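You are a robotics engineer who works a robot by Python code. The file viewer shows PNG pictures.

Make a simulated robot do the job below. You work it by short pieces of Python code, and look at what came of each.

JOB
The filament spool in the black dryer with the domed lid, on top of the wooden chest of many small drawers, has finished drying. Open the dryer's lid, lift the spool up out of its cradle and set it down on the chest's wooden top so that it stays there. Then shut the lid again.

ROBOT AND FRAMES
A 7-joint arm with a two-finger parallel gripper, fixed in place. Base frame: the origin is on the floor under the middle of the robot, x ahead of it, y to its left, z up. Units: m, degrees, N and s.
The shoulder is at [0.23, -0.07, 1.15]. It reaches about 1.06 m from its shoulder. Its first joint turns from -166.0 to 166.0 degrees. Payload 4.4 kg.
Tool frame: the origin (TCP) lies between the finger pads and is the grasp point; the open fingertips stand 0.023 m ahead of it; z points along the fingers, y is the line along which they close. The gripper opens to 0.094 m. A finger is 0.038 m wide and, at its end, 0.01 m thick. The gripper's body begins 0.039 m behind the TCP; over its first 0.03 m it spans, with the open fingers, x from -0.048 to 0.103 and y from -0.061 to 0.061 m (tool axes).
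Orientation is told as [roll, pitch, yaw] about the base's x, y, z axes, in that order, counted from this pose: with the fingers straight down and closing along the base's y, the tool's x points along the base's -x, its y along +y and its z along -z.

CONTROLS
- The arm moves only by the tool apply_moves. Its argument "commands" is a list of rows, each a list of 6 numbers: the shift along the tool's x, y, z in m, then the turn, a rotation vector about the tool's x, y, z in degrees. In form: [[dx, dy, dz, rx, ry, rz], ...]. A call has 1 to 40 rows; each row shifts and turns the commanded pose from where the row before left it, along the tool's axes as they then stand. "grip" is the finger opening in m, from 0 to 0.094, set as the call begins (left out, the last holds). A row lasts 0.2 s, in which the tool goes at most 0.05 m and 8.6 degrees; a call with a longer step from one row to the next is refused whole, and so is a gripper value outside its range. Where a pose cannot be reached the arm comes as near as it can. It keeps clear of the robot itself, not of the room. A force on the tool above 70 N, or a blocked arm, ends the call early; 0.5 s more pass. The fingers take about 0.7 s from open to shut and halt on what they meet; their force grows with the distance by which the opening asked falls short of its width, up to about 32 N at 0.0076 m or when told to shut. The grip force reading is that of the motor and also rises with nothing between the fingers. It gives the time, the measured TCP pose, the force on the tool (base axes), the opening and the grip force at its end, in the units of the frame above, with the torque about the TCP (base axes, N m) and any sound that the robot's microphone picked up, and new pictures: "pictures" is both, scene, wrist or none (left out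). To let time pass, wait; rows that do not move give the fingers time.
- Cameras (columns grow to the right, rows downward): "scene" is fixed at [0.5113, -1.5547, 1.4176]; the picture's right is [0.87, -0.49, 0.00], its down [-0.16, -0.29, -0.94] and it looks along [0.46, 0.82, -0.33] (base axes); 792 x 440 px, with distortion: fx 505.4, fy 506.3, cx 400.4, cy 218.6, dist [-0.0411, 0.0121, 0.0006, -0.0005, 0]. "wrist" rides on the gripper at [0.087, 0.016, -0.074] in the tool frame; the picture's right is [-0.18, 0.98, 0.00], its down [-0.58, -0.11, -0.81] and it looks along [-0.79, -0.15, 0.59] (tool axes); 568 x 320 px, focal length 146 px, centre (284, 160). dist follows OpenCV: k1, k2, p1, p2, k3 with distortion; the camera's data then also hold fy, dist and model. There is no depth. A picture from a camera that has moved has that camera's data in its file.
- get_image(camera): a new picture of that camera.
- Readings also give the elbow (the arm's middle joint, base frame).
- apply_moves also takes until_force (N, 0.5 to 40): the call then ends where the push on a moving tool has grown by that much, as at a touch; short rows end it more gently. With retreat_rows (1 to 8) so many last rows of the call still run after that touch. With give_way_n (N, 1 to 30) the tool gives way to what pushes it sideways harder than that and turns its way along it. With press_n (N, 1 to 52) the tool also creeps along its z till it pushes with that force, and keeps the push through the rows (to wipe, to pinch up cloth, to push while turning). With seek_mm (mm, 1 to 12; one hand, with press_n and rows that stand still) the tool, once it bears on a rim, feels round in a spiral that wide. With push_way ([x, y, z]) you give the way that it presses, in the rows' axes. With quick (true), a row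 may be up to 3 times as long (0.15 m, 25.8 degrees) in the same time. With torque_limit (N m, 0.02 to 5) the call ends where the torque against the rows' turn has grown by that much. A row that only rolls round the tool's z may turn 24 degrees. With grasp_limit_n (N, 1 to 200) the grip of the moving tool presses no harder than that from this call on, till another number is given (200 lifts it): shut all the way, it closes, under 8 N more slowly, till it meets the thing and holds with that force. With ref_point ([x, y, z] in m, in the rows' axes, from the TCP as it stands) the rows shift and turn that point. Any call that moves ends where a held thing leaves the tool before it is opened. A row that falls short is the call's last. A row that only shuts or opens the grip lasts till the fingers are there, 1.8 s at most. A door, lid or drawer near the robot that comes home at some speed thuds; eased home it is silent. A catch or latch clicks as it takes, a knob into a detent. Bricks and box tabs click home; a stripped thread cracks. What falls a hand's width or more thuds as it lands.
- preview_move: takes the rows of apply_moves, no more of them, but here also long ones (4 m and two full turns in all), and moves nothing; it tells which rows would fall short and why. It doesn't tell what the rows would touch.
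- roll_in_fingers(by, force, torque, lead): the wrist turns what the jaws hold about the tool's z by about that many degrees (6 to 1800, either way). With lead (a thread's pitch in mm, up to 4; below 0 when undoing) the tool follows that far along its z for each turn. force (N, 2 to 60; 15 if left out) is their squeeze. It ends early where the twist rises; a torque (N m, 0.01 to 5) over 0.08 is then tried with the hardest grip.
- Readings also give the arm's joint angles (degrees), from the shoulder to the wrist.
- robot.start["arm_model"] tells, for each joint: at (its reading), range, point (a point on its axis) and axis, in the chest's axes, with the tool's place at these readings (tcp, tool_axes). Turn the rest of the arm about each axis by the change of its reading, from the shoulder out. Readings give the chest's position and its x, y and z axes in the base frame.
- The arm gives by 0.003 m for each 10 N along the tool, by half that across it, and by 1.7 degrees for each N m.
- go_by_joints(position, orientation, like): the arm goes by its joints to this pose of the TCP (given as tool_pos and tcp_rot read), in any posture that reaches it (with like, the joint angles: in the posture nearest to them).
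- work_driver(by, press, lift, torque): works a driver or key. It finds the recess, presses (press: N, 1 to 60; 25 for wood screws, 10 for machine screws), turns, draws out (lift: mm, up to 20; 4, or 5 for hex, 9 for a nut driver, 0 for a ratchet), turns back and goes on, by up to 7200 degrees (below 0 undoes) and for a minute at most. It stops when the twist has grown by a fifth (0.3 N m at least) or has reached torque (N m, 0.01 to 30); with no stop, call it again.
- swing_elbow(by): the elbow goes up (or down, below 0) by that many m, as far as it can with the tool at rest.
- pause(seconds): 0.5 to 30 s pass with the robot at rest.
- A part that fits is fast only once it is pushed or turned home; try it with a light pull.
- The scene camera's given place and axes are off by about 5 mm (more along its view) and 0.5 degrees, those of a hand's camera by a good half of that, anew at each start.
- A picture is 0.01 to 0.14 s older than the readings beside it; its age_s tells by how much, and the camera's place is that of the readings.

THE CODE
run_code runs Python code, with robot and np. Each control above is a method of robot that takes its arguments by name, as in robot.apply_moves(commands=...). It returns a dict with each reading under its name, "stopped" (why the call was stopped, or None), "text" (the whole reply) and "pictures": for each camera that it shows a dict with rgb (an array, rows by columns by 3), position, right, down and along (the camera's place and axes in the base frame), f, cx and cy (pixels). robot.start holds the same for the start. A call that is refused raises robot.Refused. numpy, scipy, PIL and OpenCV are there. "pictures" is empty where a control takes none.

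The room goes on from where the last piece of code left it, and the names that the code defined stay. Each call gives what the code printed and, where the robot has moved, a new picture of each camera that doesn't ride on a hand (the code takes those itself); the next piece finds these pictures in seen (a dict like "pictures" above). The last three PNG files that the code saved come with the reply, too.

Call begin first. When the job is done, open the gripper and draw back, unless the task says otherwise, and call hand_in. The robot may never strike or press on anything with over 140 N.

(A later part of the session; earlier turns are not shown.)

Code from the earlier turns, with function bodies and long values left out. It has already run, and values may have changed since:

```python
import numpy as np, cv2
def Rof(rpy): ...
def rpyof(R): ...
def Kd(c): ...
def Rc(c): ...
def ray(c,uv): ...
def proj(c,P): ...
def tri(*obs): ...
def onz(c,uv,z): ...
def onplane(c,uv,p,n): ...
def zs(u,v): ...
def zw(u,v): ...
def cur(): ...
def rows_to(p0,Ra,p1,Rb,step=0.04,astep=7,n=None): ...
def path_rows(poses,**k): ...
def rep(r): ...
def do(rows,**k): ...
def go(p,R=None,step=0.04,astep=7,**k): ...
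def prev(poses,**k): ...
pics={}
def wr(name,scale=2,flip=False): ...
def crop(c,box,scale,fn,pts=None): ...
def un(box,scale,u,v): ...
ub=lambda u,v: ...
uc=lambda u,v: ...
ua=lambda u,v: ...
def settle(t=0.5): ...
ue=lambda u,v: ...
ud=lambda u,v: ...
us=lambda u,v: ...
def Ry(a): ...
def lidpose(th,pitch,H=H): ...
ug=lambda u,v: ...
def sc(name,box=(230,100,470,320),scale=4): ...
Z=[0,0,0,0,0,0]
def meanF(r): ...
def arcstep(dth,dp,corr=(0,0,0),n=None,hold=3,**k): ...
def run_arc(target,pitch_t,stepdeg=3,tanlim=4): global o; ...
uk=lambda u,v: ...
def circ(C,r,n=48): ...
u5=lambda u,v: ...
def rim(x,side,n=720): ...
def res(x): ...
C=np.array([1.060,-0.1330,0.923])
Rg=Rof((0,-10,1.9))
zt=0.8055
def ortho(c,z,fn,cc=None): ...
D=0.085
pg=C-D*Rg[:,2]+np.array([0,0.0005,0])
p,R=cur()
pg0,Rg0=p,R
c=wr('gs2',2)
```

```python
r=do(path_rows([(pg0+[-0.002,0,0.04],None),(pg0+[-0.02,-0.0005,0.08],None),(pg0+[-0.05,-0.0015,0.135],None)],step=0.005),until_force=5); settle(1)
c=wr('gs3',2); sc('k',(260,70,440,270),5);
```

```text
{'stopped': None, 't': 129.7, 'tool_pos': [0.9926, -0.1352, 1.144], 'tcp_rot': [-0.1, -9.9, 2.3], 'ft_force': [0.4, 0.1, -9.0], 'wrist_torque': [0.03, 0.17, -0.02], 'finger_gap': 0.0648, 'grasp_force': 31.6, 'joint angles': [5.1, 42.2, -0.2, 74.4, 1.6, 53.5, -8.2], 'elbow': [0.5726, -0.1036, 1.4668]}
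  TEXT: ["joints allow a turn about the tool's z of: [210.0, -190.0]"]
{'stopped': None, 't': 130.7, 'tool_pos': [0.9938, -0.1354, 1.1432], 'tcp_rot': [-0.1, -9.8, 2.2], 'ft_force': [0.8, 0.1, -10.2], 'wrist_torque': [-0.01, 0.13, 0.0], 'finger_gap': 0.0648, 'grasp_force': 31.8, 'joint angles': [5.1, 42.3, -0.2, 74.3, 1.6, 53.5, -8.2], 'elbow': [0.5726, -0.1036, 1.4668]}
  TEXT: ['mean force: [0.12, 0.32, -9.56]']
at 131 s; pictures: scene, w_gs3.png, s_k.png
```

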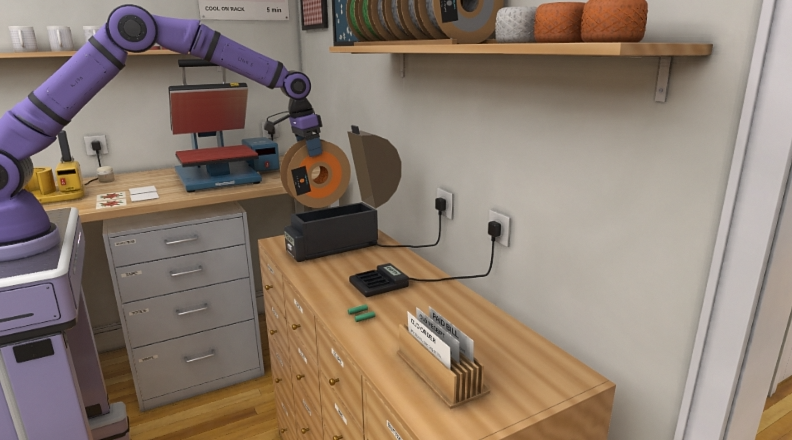

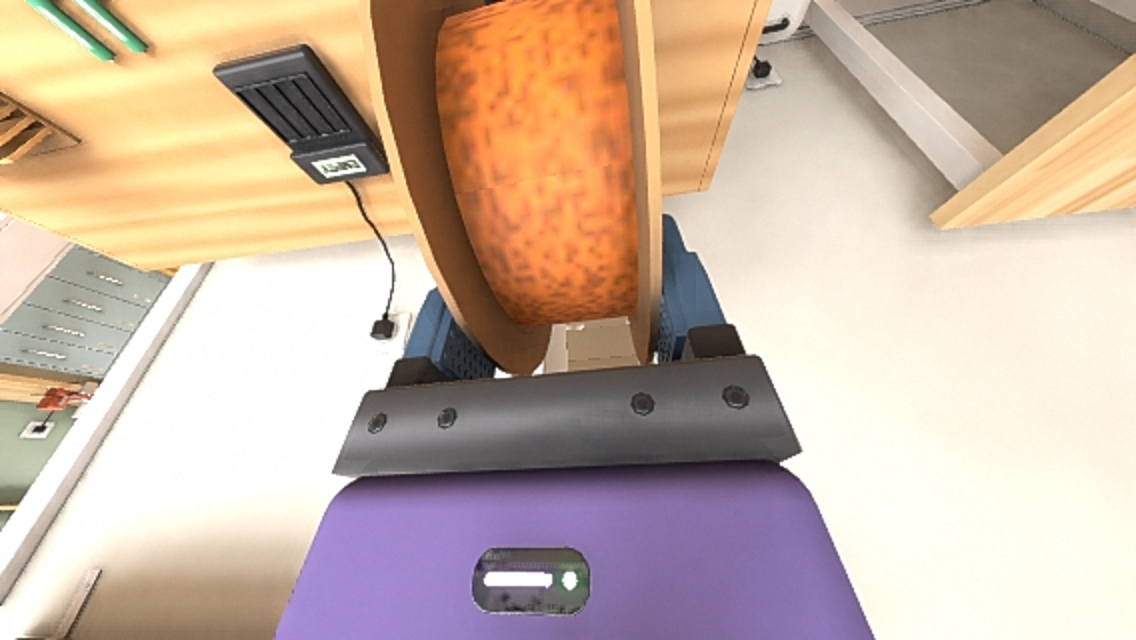

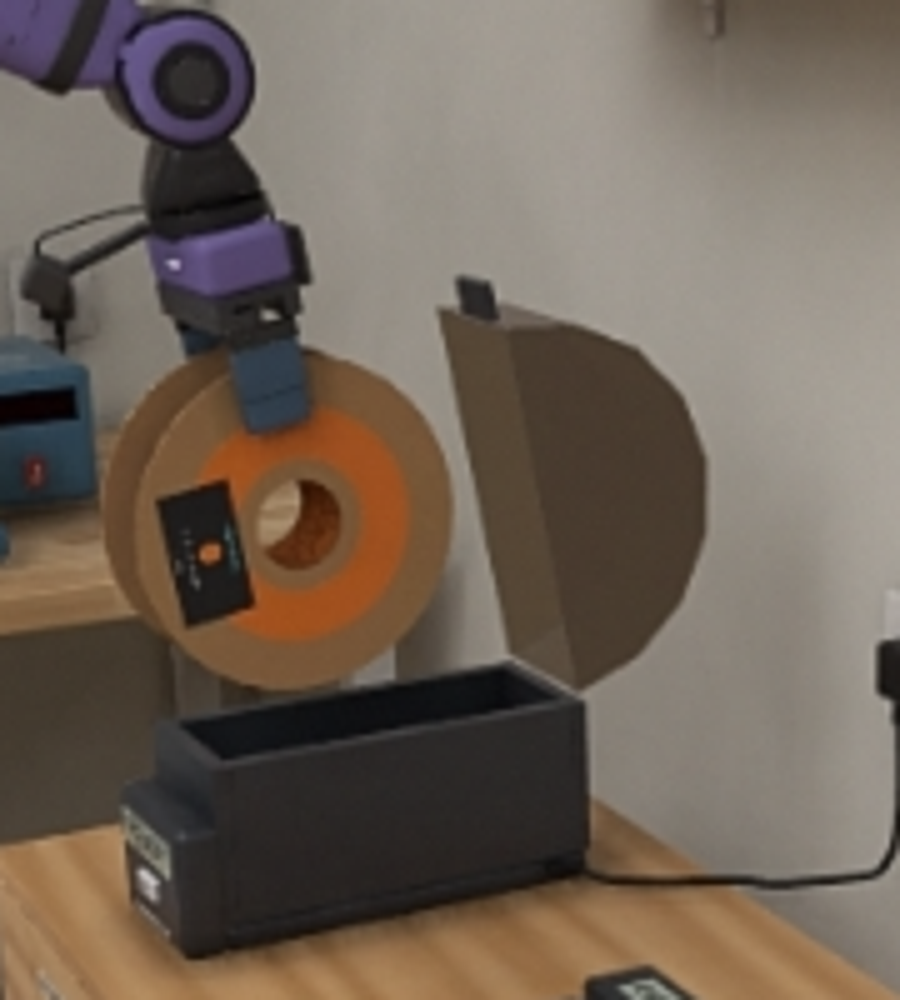

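```python
Rv=Rof((0,0,90))
def tilt(a,cx=0.908,cy=-0.300,clear=0.025):
    R=Ry(-a)@Rv; cz=zt+clear+0.1*np.cos(np.radians(a))+0.0325*np.sin(np.radians(a))
    return np.array([cx,cy,cz])-D*R[:,2],R
do(path_rows([((0.915,-0.30,1.145),(0,0,0))],step=0.015,astep=3))
do(path_rows([((0.908,-0.305,1.13),Rv)],step=0.015,astep=4))
go(*tilt(0,cy=-0.305),step=0.012); settle()
prev([tilt(a) for a in range(5,91,5)])
c=wr('gs4',2); sc('k',(240,120,440,330),5);
```

```text
{'stopped': None, 't': 133.8, 'tool_pos': [0.9139, -0.3007, 1.1422], 'tcp_rot': [0.1, -0.2, -0.1], 'ft_force': [-0.7, -0.1, -8.5], 'wrist_torque': [0.02, 0.02, -0.02], 'finger_gap': 0.0648, 'grasp_force': 31.5, 'joint angles': [17.7, 40.4, -1.7, 77.5, 1.4, 61.9, -19.5], 'elbow': [0.5477, -0.1744, 1.4809]}
  TEXT: ["joints allow a turn about the tool's z of: [220.0, -190.0]"]
{'stopped': None, 't': 138.8, 'tool_pos': [0.9093, -0.3053, 1.1329], 'tcp_rot': [0.0, 0.0, 89.5], 'ft_force': [0.3, -0.3, -9.7], 'wrist_torque': [0.0, 0.01, -0.02], 'finger_gap': 0.0648, 'grasp_force': 31.2, 'joint angles': [30.5, 41.8, 18.8, 78.8, -14.2, 61.6, -98.9], 'elbow': [0.5313, -0.2311, 1.4702]}
  TEXT: ["joints allow a turn about the tool's z of: [310.0, -100.0]"]
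{'stopped': None, 't': 141.4, 'tool_pos': [0.9078, -0.3062, 1.0129], 'tcp_rot': [0.1, 0.0, 90.7], 'ft_force': [0.1, 0.1, -8.7], 'wrist_torque': [0.0, 0.0, 0.03], 'finger_gap': 0.0648, 'grasp_force': 31.7, 'joint angles': [29.7, 49.2, 17.1, 82.6, -16.8, 50.6, -98.1], 'elbow': [0.5646, -0.2465, 1.4222]}
  TEXT: ["joints allow a turn about the tool's z of: [320.0, -100.0]"]
{'stopped': None, 't': 141.9, 'tool_pos': [0.9078, -0.3062, 1.0129], 'tcp_rot': [0.1, 0.0, 90.7], 'ft_force': [-0.2, -0.1, -9.2], 'wrist_torque': [-0.01, 0.02, -0.03], 'finger_gap': 0.0648, 'grasp_force': 31.8, 'joint angles': [29.7, 49.2, 17.1, 82.6, -16.8, 50.6, -98.1], 'elbow': [0.5646, -0.2465, 1.4222]}
  TEXT: ['mean force: [-0.13, -0.1, -9.07]']
every row is in reach
at 142 s; pictures: scene, w_gs4.png, s_k.png
```

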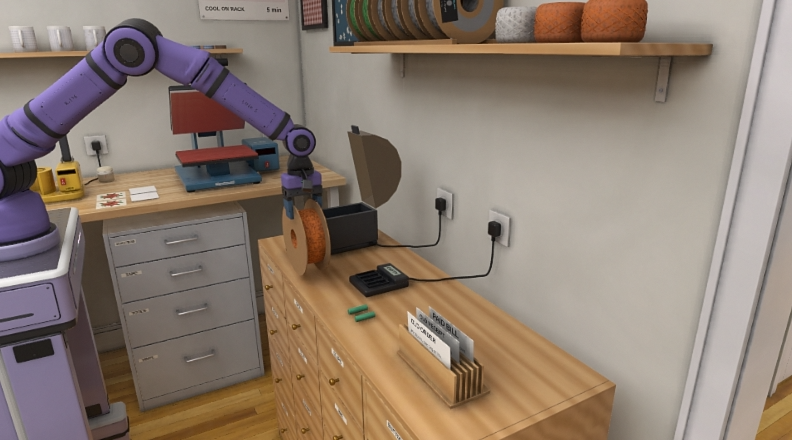

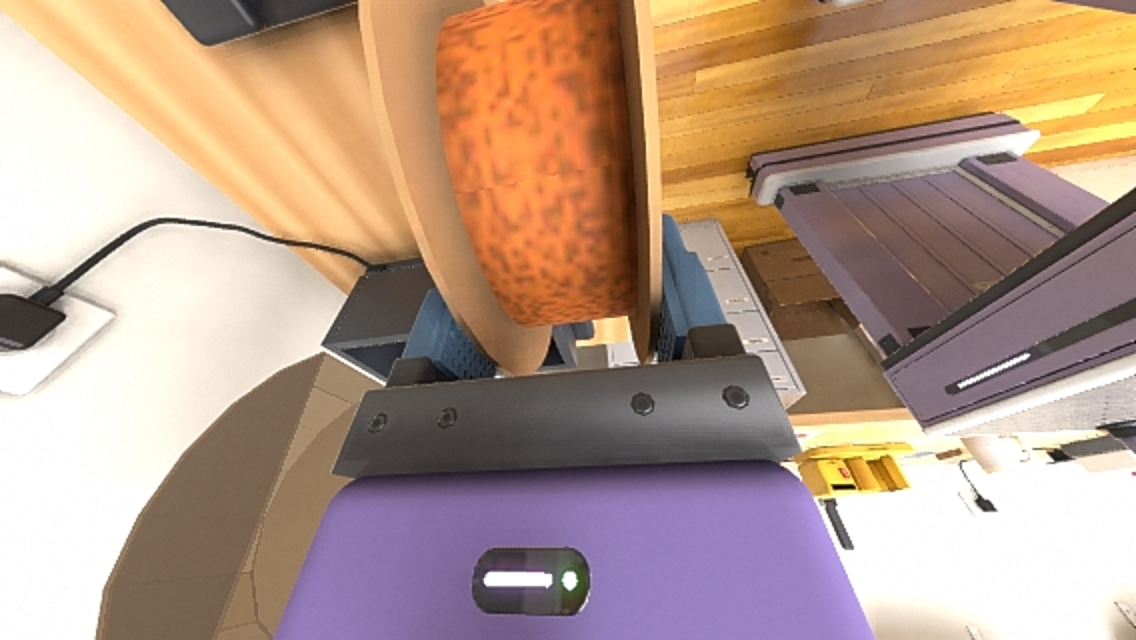

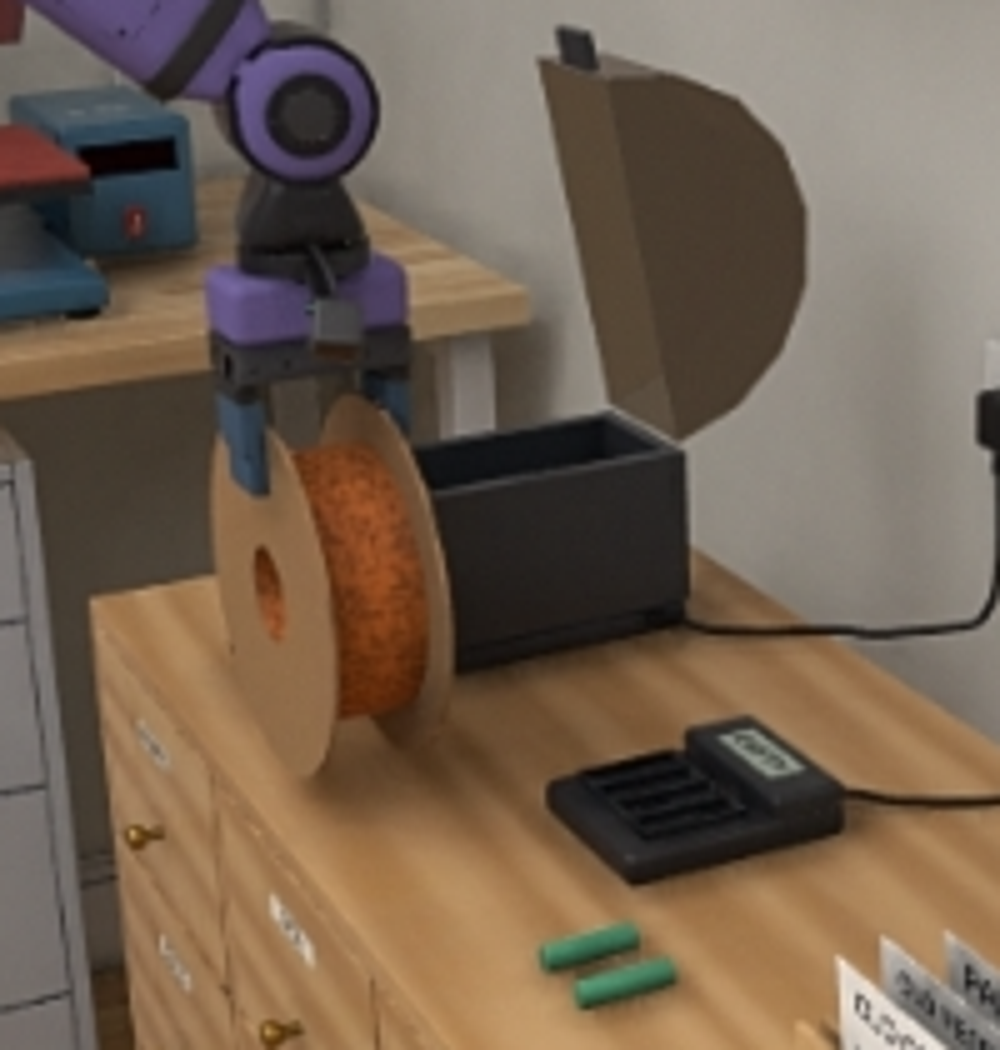

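```python
do(path_rows([tilt(a,cx=0.92,cy=-0.305,clear=0.022) for a in range(0,46,3)],step=0.008,astep=3.5)); settle()
c=wr('gs5',2); sc('k',(180,120,440,330),4);
```

```text
{'stopped': None, 't': 146.3, 'tool_pos': [0.8588, -0.3046, 0.9842], 'tcp_rot': [-45.1, 0.3, 89.7], 'ft_force': [-0.6, 0.2, -9.6], 'wrist_torque': [0.0, 0.59, -0.02], 'finger_gap': 0.0648, 'grasp_force': 31.7, 'joint angles': [43.2, 44.5, 23.5, 113.5, -19.5, -16.6, -101.0], 'elbow': [0.5, -0.303, 1.4534]}
  TEXT: ["joints allow a turn about the tool's z of: [360.0, -190.0]"]
{'stopped': None, 't': 146.8, 'tool_pos': [0.8587, -0.3047, 0.9838], 'tcp_rot': [-45.0, 0.2, 89.7], 'ft_force': [-0.2, -0.2, -9.3], 'wrist_torque': [0.02, 0.55, 0.04], 'finger_gap': 0.0648, 'grasp_force': 31.9, 'joint angles': [43.2, 44.6, 23.5, 113.4, -19.5, -16.4, -101.0], 'elbow': [0.5, -0.303, 1.4534]}
  TEXT: ['mean force: [0.2, 0.26, -8.97]']
at 147 s; pictures: scene, w_gs5.png, s_k.png
```

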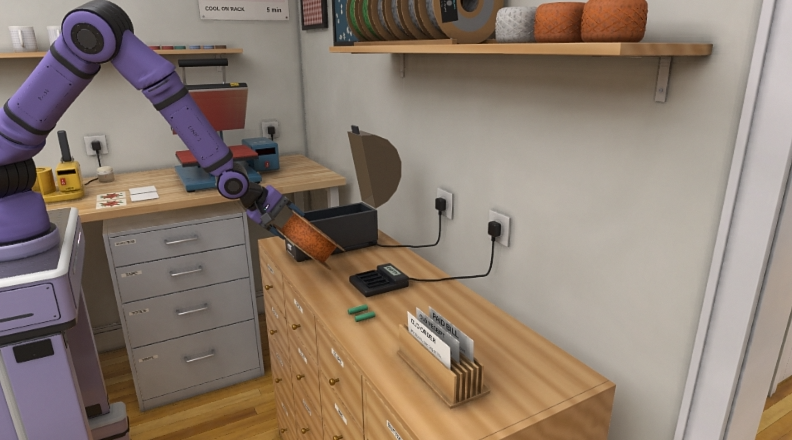

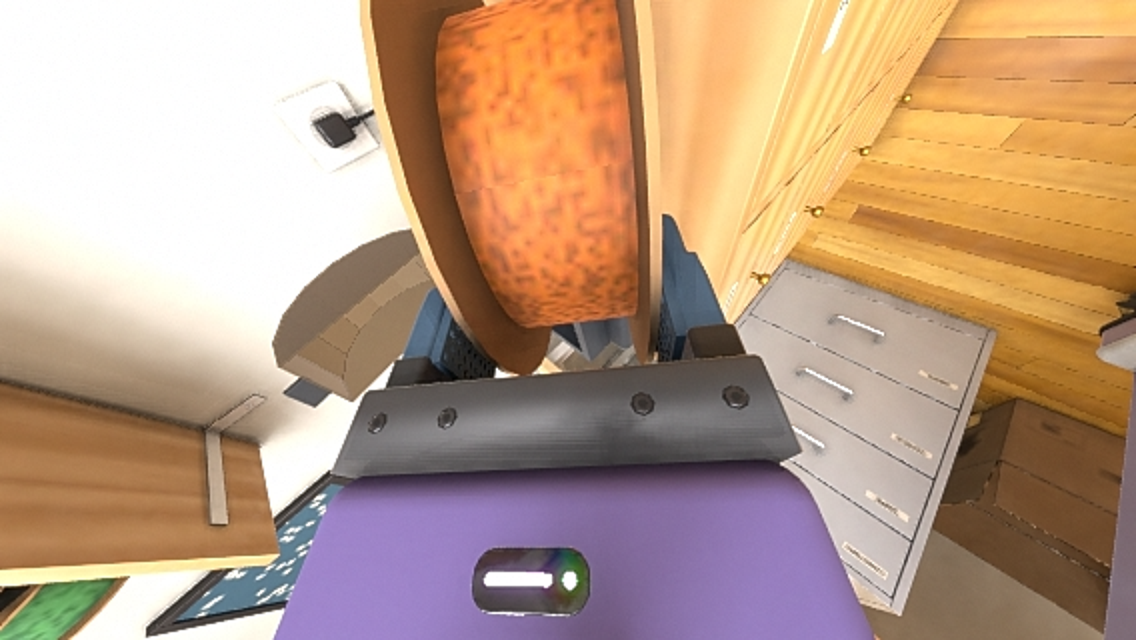

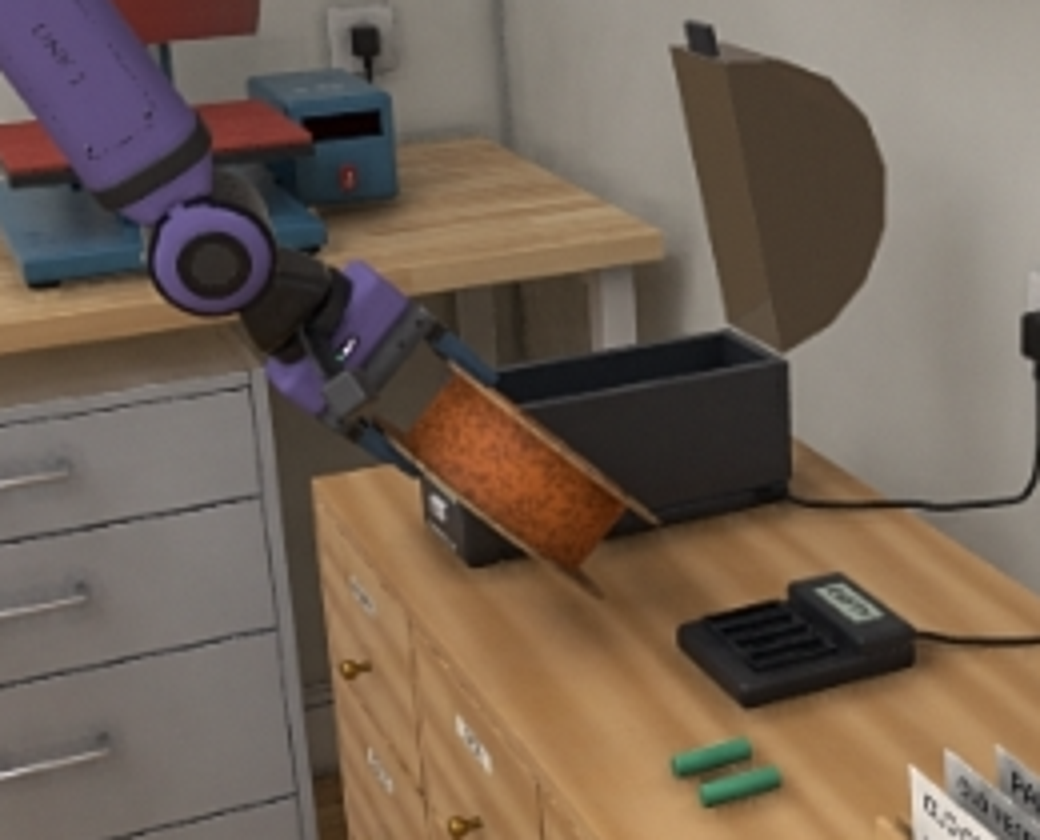

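```python
pl=[tilt(a,cx=0.92-0.008*(a-45)/45,cy=-0.305+0.005*(a-45)/45,clear=0.022) for a in np.arange(47.5,90.1,2.5)]
rows=path_rows(pl,step=0.009,astep=3.5);print(len(rows))
do(rows); settle()
c=wr('gs6',2); sc('k',(140,150,420,350),4);
p,R=cur();print(R.round(3),p+D*R[:,2])
```

```text
18
{'stopped': None, 't': 150.9, 'tool_pos': [0.8263, -0.2973, 0.8583], 'tcp_rot': [-90.0, 0.1, 89.9], 'ft_force': [0.6, 0.7, -8.7], 'wrist_torque': [-0.01, 0.81, -0.02], 'finger_gap': 0.0648, 'grasp_force': 32.1, 'joint angles': [51.5, 74.2, 25.2, 113.1, -40.5, -77.8, -111.9], 'elbow': [0.5315, -0.4176, 1.2398]}
  TEXT: ["joints allow a turn about the tool's z of: [340.0, -160.0]"]
{'stopped': None, 't': 151.4, 'tool_pos': [0.8266, -0.2971, 0.8578], 'tcp_rot': [-90.0, 0.1, 89.9], 'ft_force': [-1.4, -0.8, -9.5], 'wrist_torque': [0.0, 0.82, 0.0], 'finger_gap': 0.0648, 'grasp_force': 32.0, 'joint angles': [51.4, 74.2, 25.1, 113.0, -40.5, -77.8, -111.8], 'elbow': [0.5294, -0.4168, 1.2382]}
  TEXT: ['mean force: [-0.52, -0.16, -8.98]']
[[-0.002 -0.     1.   ]
 [-1.    -0.002 -0.002]
 [ 0.002 -1.    -0.   ]] [ 0.91159987 -0.29724835  0.8578    ]
at 151 s; pictures: scene, w_gs6.png, s_k.png
```

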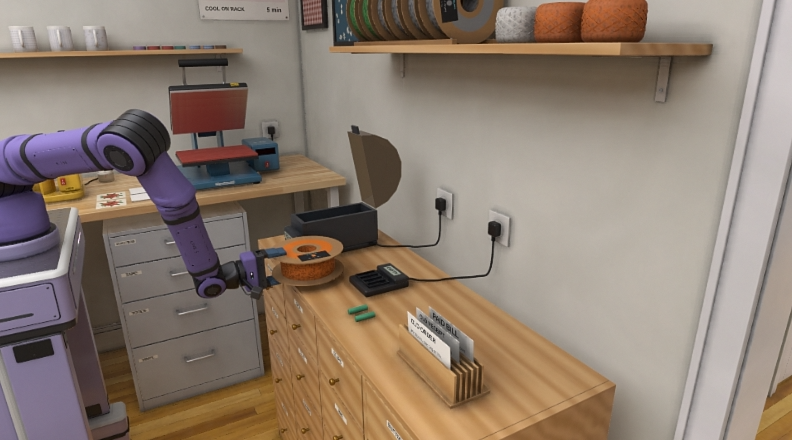

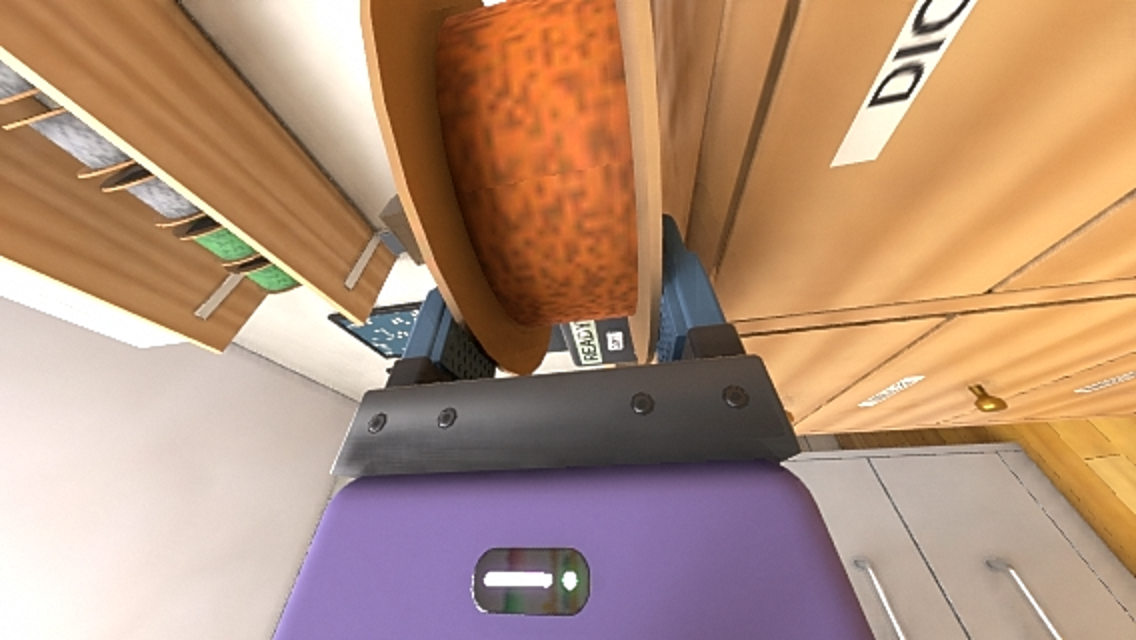

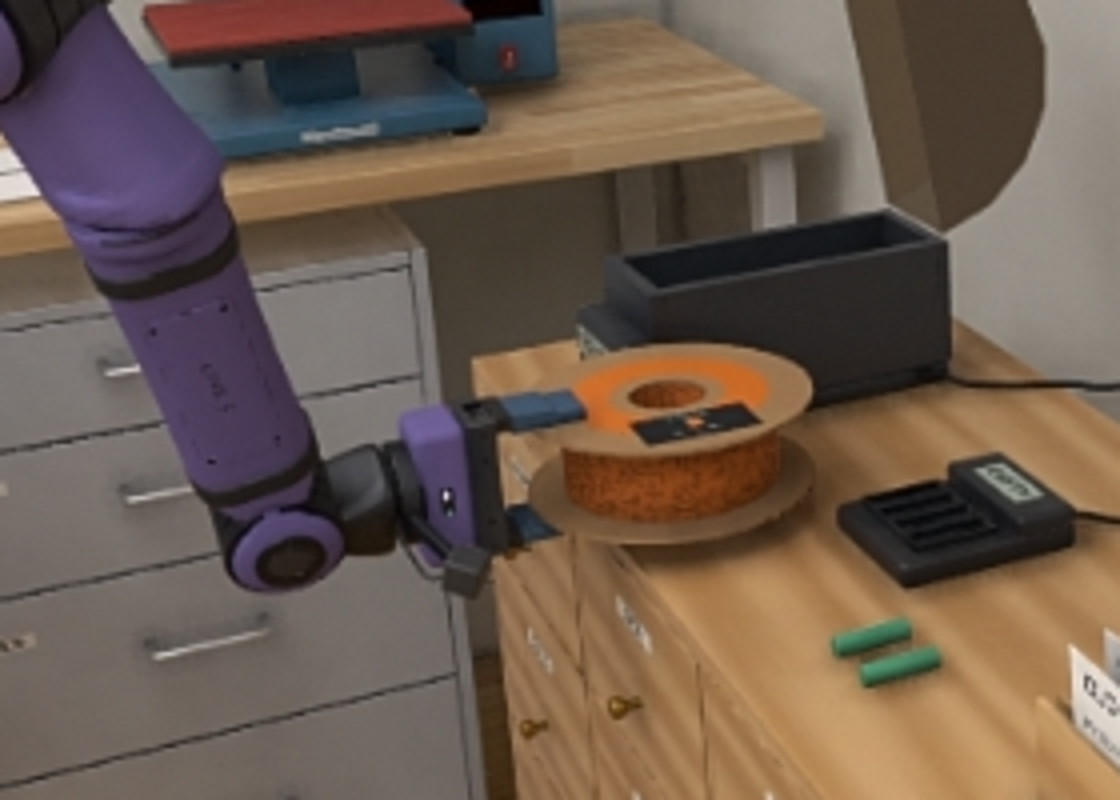

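```python
r=do([[0,0.0015,0,0,0,0]]*17,until_force=4); settle(1)
c=wr('gs7',2); sc('k',(220,200,400,320),6);
```

```text
{'stopped': "stopped in row 17: the force on the tool changed by as much as was asked; the commanded pose now lies on the row's line, as far along as the tool got", 't': 155.2, 'tool_pos': [0.8287, -0.2971, 0.8386], 'tcp_rot': [-90.5, 0.1, 89.9], 'ft_force': [-0.6, 1.7, -5.8], 'wrist_torque': [-0.07, 0.66, -0.01], 'finger_gap': 0.0648, 'grasp_force': 31.6, 'joint angles': [51.1, 76.9, 24.6, 110.8, -41.6, -78.7, -111.9], 'elbow': [0.5329, -0.4193, 1.2182]}
  TEXT: ["joints allow a turn about the tool's z of: [330.0, -160.0]", "stopped in row 17: the force on the tool changed by as much as was asked; the commanded pose now lies on the row's line, as far along as the tool got"]
{'stopped': None, 't': 156.2, 'tool_pos': [0.8287, -0.2971, 0.8386], 'tcp_rot': [-90.5, 0.1, 89.9], 'ft_force': [0.1, 1.4, -5.0], 'wrist_torque': [-0.07, 0.68, 0.02], 'finger_gap': 0.0648, 'grasp_force': 31.4, 'joint angles': [51.1, 76.9, 24.6, 110.8, -41.6, -78.6, -111.9], 'elbow': [0.5341, -0.4219, 1.2182]}
  TEXT: ['mean force: [0.51, 0.91, -5.74]']
at 156 s; pictures: scene, w_gs7.png, s_k.png
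```

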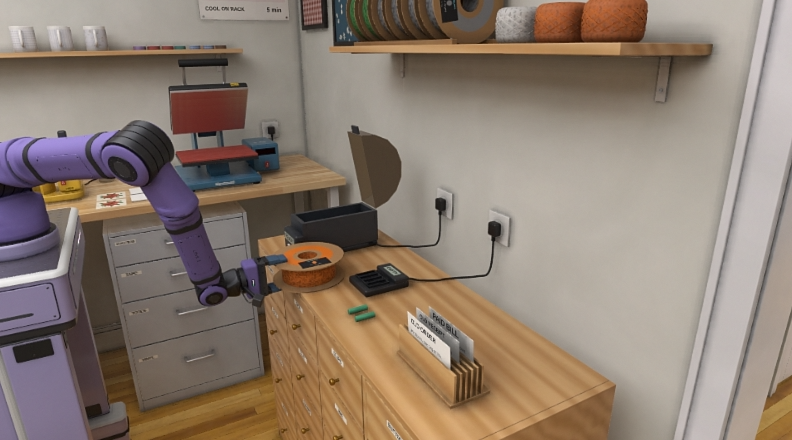

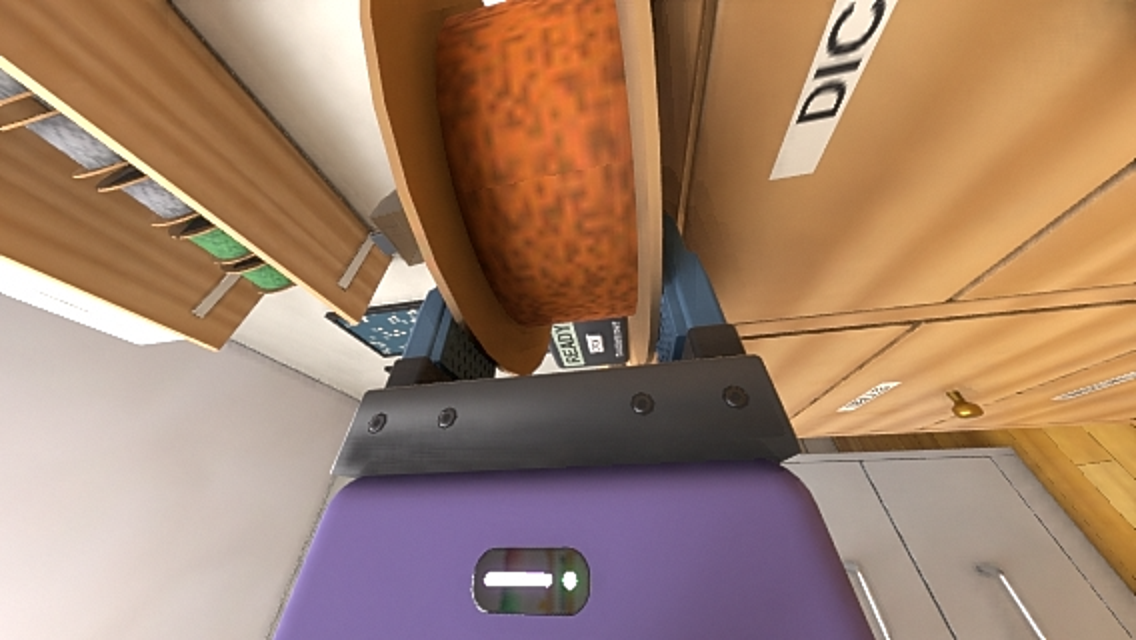

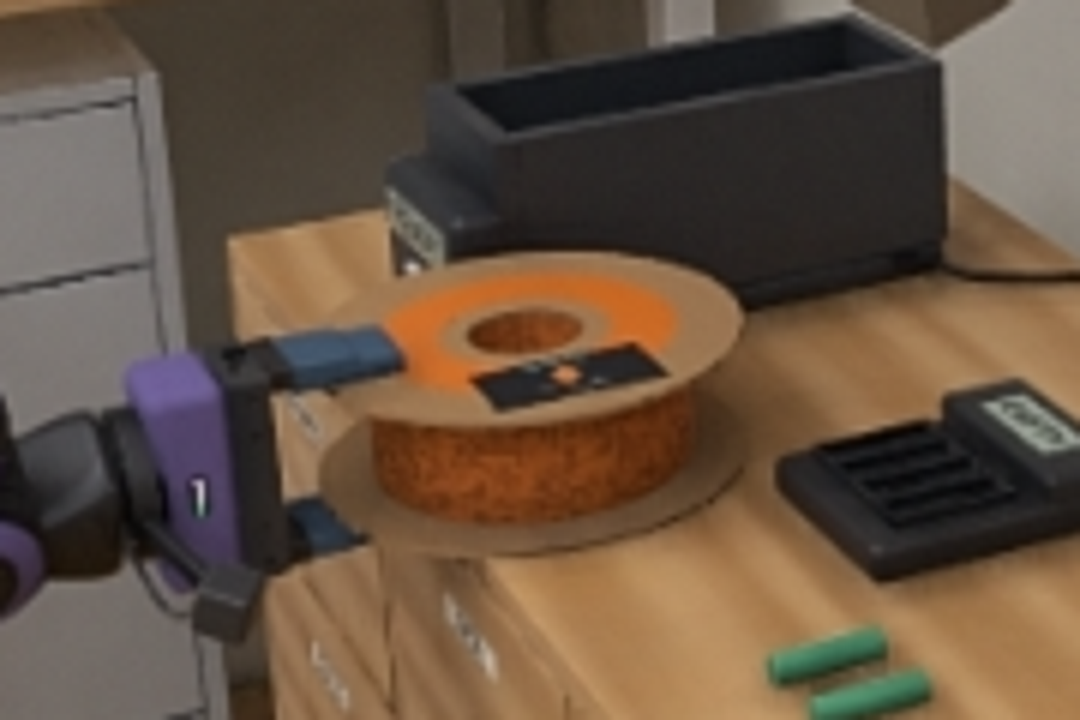

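```python
do([[0,0.0003,0,-0.3,0,0]]*2+[Z]*2)
do([Z]*3,grip=0.0,grasp_limit_n=12)
do([Z]*3,grip=0.0,grasp_limit_n=4)
do([Z]*4,grip=0.085); settle(1)
c=wr('gs8',2); sc('k',(220,200,400,320),6);
```

```text
{'stopped': None, 't': 157.1, 'tool_pos': [0.8286, -0.2976, 0.8388], 'tcp_rot': [-90.1, 0.0, 90.2], 'ft_force': [0.5, -0.4, -1.9], 'wrist_torque': [-0.15, 0.58, 0.05], 'finger_gap': 0.0648, 'grasp_force': 31.5, 'joint angles': [51.0, 76.7, 24.5, 110.9, -41.6, -78.3, -111.8], 'elbow': [0.5327, -0.4193, 1.2205]}
  TEXT: ['mean force: [-0.44, 1.12, -2.6]', "joints allow a turn about the tool's z of: [340.0, -160.0]"]
{'stopped': None, 't': 157.8, 'tool_pos': [0.8291, -0.2978, 0.8385], 'tcp_rot': [-90.1, 0.0, 90.2], 'ft_force': [-0.3, 0.9, -0.5], 'wrist_torque': [-0.12, 0.53, -0.1], 'finger_gap': 0.0649, 'grasp_force': 12.9, 'joint angles': [51.0, 76.7, 24.5, 110.9, -41.7, -78.3, -111.7], 'elbow': [0.5327, -0.4193, 1.2205]}
  TEXT: ['mean force: [-0.19, 0.91, -2.31]', "joints allow a turn about the tool's z of: [340.0, -160.0]"]
{'stopped': None, 't': 158.5, 'tool_pos': [0.8291, -0.2979, 0.8385], 'tcp_rot': [-90.3, 0.1, 90.2], 'ft_force': [0.3, 0.6, -2.3], 'wrist_torque': [-0.1, 0.24, 0.02], 'finger_gap': 0.0652, 'grasp_force': 3.7, 'joint angles': [51.1, 76.8, 24.5, 110.8, -41.9, -78.4, -111.6], 'elbow': [0.5329, -0.4207, 1.2223]}
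  TEXT: ['mean force: [0.08, 1.04, -1.69]', "joints allow a turn about the tool's z of: [340.0, -160.0]"]
{'stopped': None, 't': 160.6, 'tool_pos': [0.829, -0.2979, 0.8383], 'tcp_rot': [-90.8, 0.1, 90.4], 'ft_force': [-0.2, -0.1, -0.1], 'wrist_torque': [0.03, 0.01, 0.02], 'finger_gap': 0.0849, 'grasp_force': 0.1, 'joint angles': [51.0, 76.9, 24.3, 110.6, -42.2, -78.7, -111.6], 'elbow': [0.5331, -0.4156, 1.2179]}
  TEXT: ['mean force: [0.12, 0.01, -0.84]', "joints allow a turn about the tool's z of: [340.0, -160.0]"]
{'stopped': None, 't': 161.6, 'tool_pos': [0.829, -0.2979, 0.8382], 'tcp_rot': [-90.8, 0.1, 90.4], 'ft_force': [-0.5, -0.1, 0.1], 'wrist_torque': [0.02, 0.04, 0.0], 'finger_gap': 0.0849, 'grasp_force': 0.1, 'joint angles': [51.0, 76.9, 24.3, 110.6, -42.2, -78.7, -111.5], 'elbow': [0.5331, -0.4156, 1.2179]}
  TEXT: ['mean force: [0.11, -0.08, 0.23]']
at 162 s; pictures: scene, w_gs8.png, s_k.png
```

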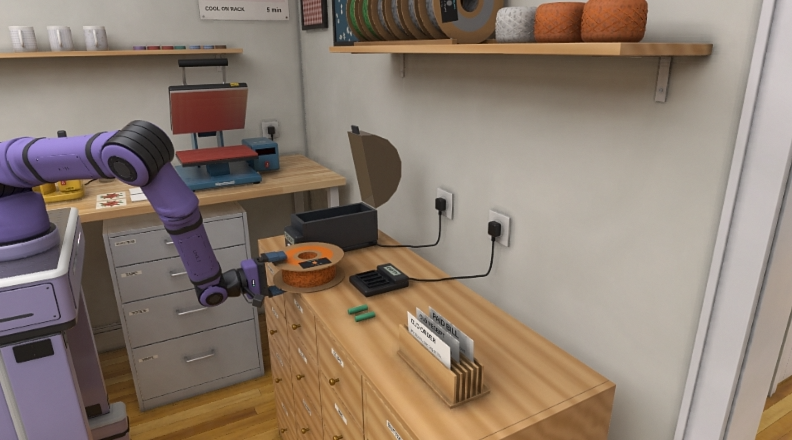

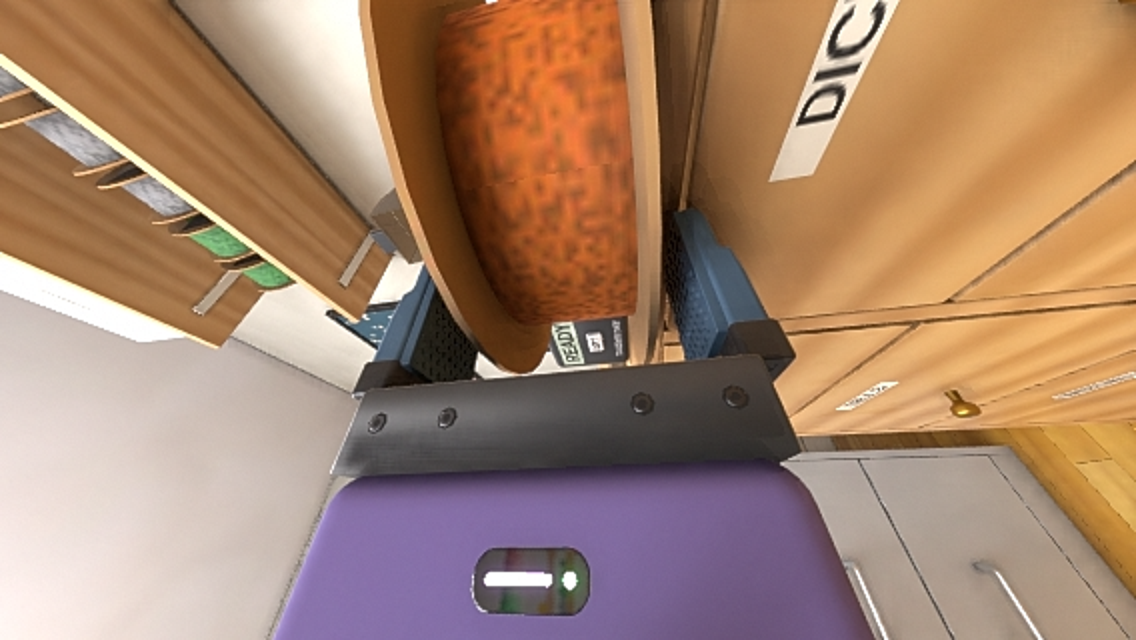

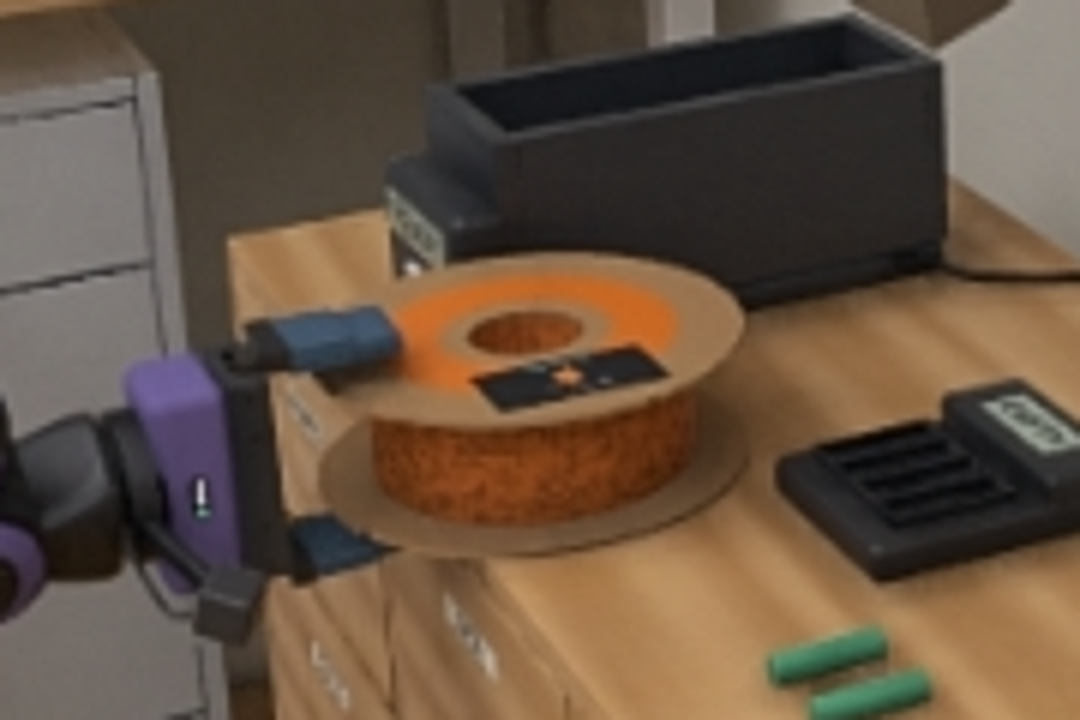

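```python
p,R=cur()
go(p+[-0.065,0,0],None,step=0.006,until_force=3)
pl=[((0.76,-0.30,0.93),Ry(-90)@Rv),((0.80,-0.30,1.02),Ry(-45)@Rv),((0.88,-0.30,1.04),Rv),((0.94,-0.30,1.02),(0,0,0))]
prev(pl)
do(path_rows(pl)); settle()
c=wr('t1',2)
```

```text
{'stopped': None, 't': 165.3, 'tool_pos': [0.763, -0.2988, 0.8384], 'tcp_rot': [-89.6, -0.2, 90.1], 'ft_force': [0.8, 0.3, -0.4], 'wrist_torque': [-0.02, 0.0, -0.01], 'finger_gap': 0.0849, 'grasp_force': 0.0, 'joint angles': [54.4, 75.9, 21.6, 118.6, -45.0, -83.5, -113.9], 'elbow': [0.5124, -0.4362, 1.2266]}
  TEXT: ["joints allow a turn about the tool's z of: [340.0, -160.0]"]
every row is in reach
{'stopped': None, 't': 171.7, 'tool_pos': [0.9418, -0.2993, 1.021], 'tcp_rot': [0.1, 0.0, -0.2], 'ft_force': [0.0, 0.2, 0.0], 'wrist_torque': [0.01, 0.01, 0.0], 'finger_gap': 0.0849, 'grasp_force': 0.0, 'joint angles': [17.5, 50.9, -0.6, 75.6, 0.6, 53.4, -18.0], 'elbow': [0.5986, -0.1878, 1.409]}
  TEXT: ["joints allow a turn about the tool's z of: [220.0, -180.0]"]
{'stopped': None, 't': 172.2, 'tool_pos': [0.9416, -0.2992, 1.0208], 'tcp_rot': [0.1, 0.0, -0.1], 'ft_force': [0.5, -0.1, -0.8], 'wrist_torque': [0.02, -0.01, -0.01], 'finger_gap': 0.0849, 'grasp_force': 0.1, 'joint angles': [17.5, 50.9, -0.6, 75.6, 0.6, 53.4, -18.2], 'elbow': [0.5986, -0.1878, 1.409]}
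  TEXT: ['mean force: [-0.03, -0.06, -0.07]']
at 172 s; pictures: scene, w_t1.png
```

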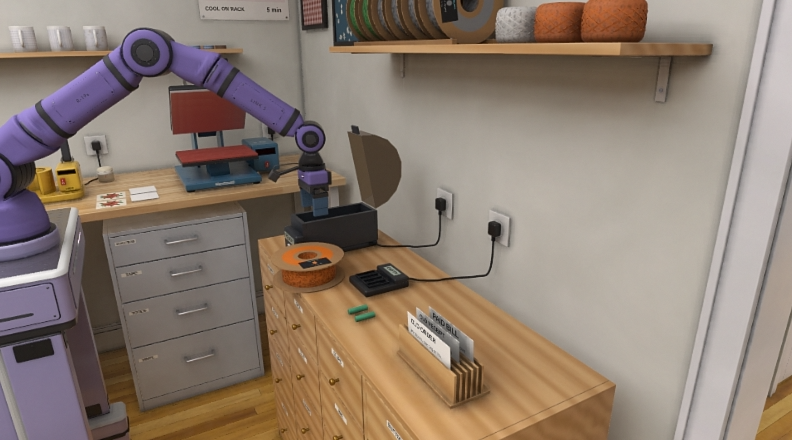

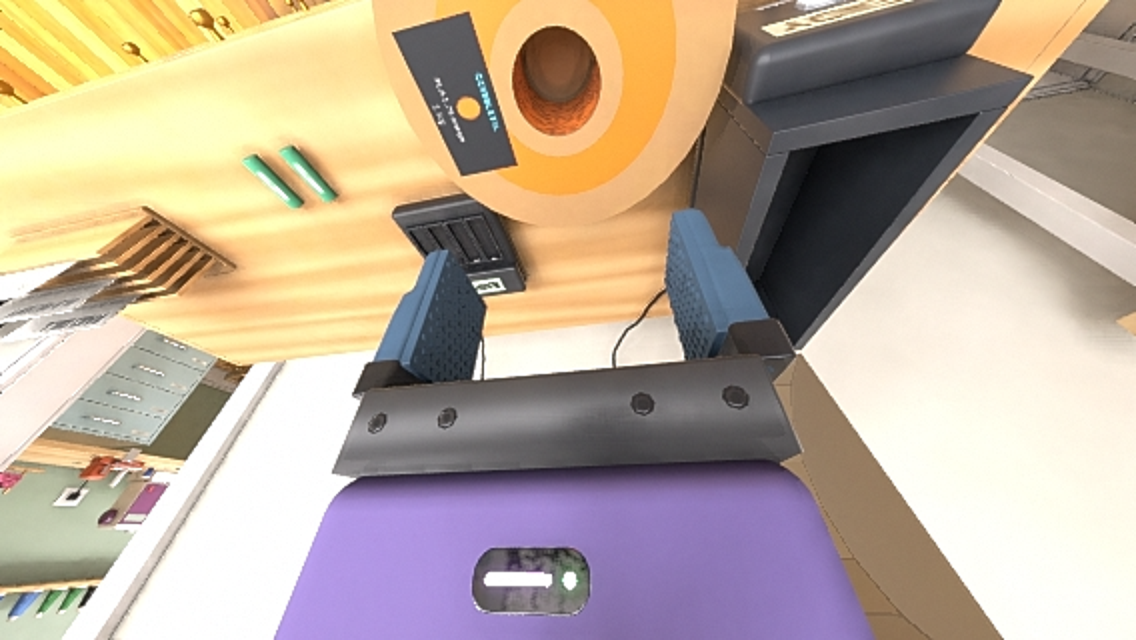

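```python
t1=pics['t1']
def cfit(P):
    A=np.c_[2*P[:,0],2*P[:,1],np.ones(len(P))];s_=np.linalg.lstsq(A,P[:,0]**2+P[:,1]**2,rcond=None)[0]
    return s_[:2].round(4),round(float(np.sqrt(s_[2]+s_[0]**2+s_[1]**2)),4)
ztf=zt+0.065
print('rim',cfit(np.array([onz(t1,zw(*uv),ztf) for uv in [(374,10),(390,75),(430,152),(490,208),(560,226),(630,208),(690,148),(724,75),(737,5)]])))
print('hole',cfit(np.array([onz(t1,zw(*uv),ztf) for uv in [(555,26),(513,78),(557,135),(600,80),(525,42),(588,118)]])))
print('dryer',onz(t1,zw(773,133),0.9265),onz(t1,zw(1032,77),0.9265),onz(t1,zw(692,208),zt+0.003))
ortho(t1,ztf,'a.png',(0.917,-0.298))
```

```text
rim (array([ 0.9106, -0.2994]), 0.1006)
hole (array([ 0.9102, -0.2998]), 0.0266)
dryer [ 0.9353 -0.19    0.9265] [ 0.9324 -0.083   0.9265] [ 1.0566 -0.1839  0.8085]
at 172 s; pictures: a.png
```

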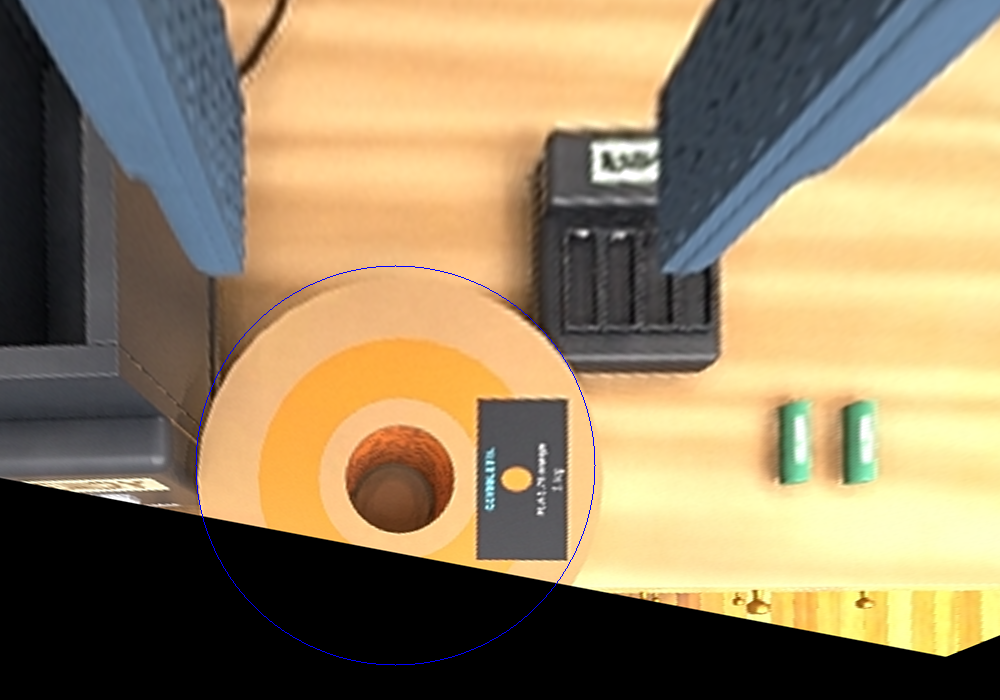

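```python
do(path_rows([((0.78,-0.297,0.98),(0,0,0)),((0.782,-0.297,0.879),(0,0,0))],step=0.02),grip=0.07,grasp_limit_n=200); settle()
p,R=cur()
r=go((0.805,-0.297,0.879),(0,0,0),step=0.002,until_force=2.5); settle()
c=wr('t2',2); sc('k',(220,200,400,320),6);
```

```text
{'stopped': None, 't': 175.6, 'tool_pos': [0.7812, -0.2965, 0.8792], 'tcp_rot': [0.1, 0.1, -0.1], 'ft_force': [-0.4, -0.5, 0.5], 'wrist_torque': [0.02, -0.02, 0.01], 'finger_gap': 0.0697, 'grasp_force': 0.1, 'joint angles': [22.3, 50.2, -0.2, 105.2, 0.4, 24.7, -22.7], 'elbow': [0.5849, -0.214, 1.4154]}
  TEXT: ["joints allow a turn about the tool's z of: [250.0, -200.0]"]
{'stopped': None, 't': 176.1, 'tool_pos': [0.7812, -0.2964, 0.8795], 'tcp_rot': [0.1, 0.1, -0.1], 'ft_force': [-0.3, -0.7, 0.1], 'wrist_torque': [-0.01, -0.01, 0.01], 'finger_gap': 0.0697, 'grasp_force': 0.0, 'joint angles': [22.3, 50.2, -0.1, 105.2, 0.4, 24.7, -22.7], 'elbow': [0.5872, -0.2149, 1.418]}
  TEXT: ['mean force: [0.49, -0.11, 0.45]']
{'stopped': "stopped in row 12: the force on the tool changed by as much as was asked; the commanded pose now lies on the row's line, as far along as the tool got", 't': 178.9, 'tool_pos': [0.7999, -0.2967, 0.8789], 'tcp_rot': [0.1, 0.1, -0.1], 'ft_force': [0.8, 0.1, -0.3], 'wrist_torque': [0.0, 0.0, 0.0], 'finger_gap': 0.0697, 'grasp_force': 0.1, 'joint angles': [21.5, 51.4, -0.2, 102.0, 0.5, 26.7, -22.0], 'elbow': [0.5953, -0.2151, 1.4066]}
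  TEXT: ["joints allow a turn about the tool's z of: [240.0, -200.0]", "stopped in row 12: the force on the tool changed by as much as was asked; the commanded pose now lies on the row's line, as far along as the tool got"]
{'stopped': None, 't': 179.4, 'tool_pos': [0.7998, -0.2968, 0.8789], 'tcp_rot': [0.1, 0.1, -0.1], 'ft_force': [0.1, -0.3, 0.2], 'wrist_torque': [0.02, -0.04, -0.02], 'finger_gap': 0.0697, 'grasp_force': 0.1, 'joint angles': [21.6, 51.4, -0.2, 102.0, 0.5, 26.7, -22.1], 'elbow': [0.5953, -0.2151, 1.4066]}
  TEXT: ['mean force: [-0.07, -0.18, 0.23]']
at 179 s; pictures: scene, w_t2.png, s_k.png
```

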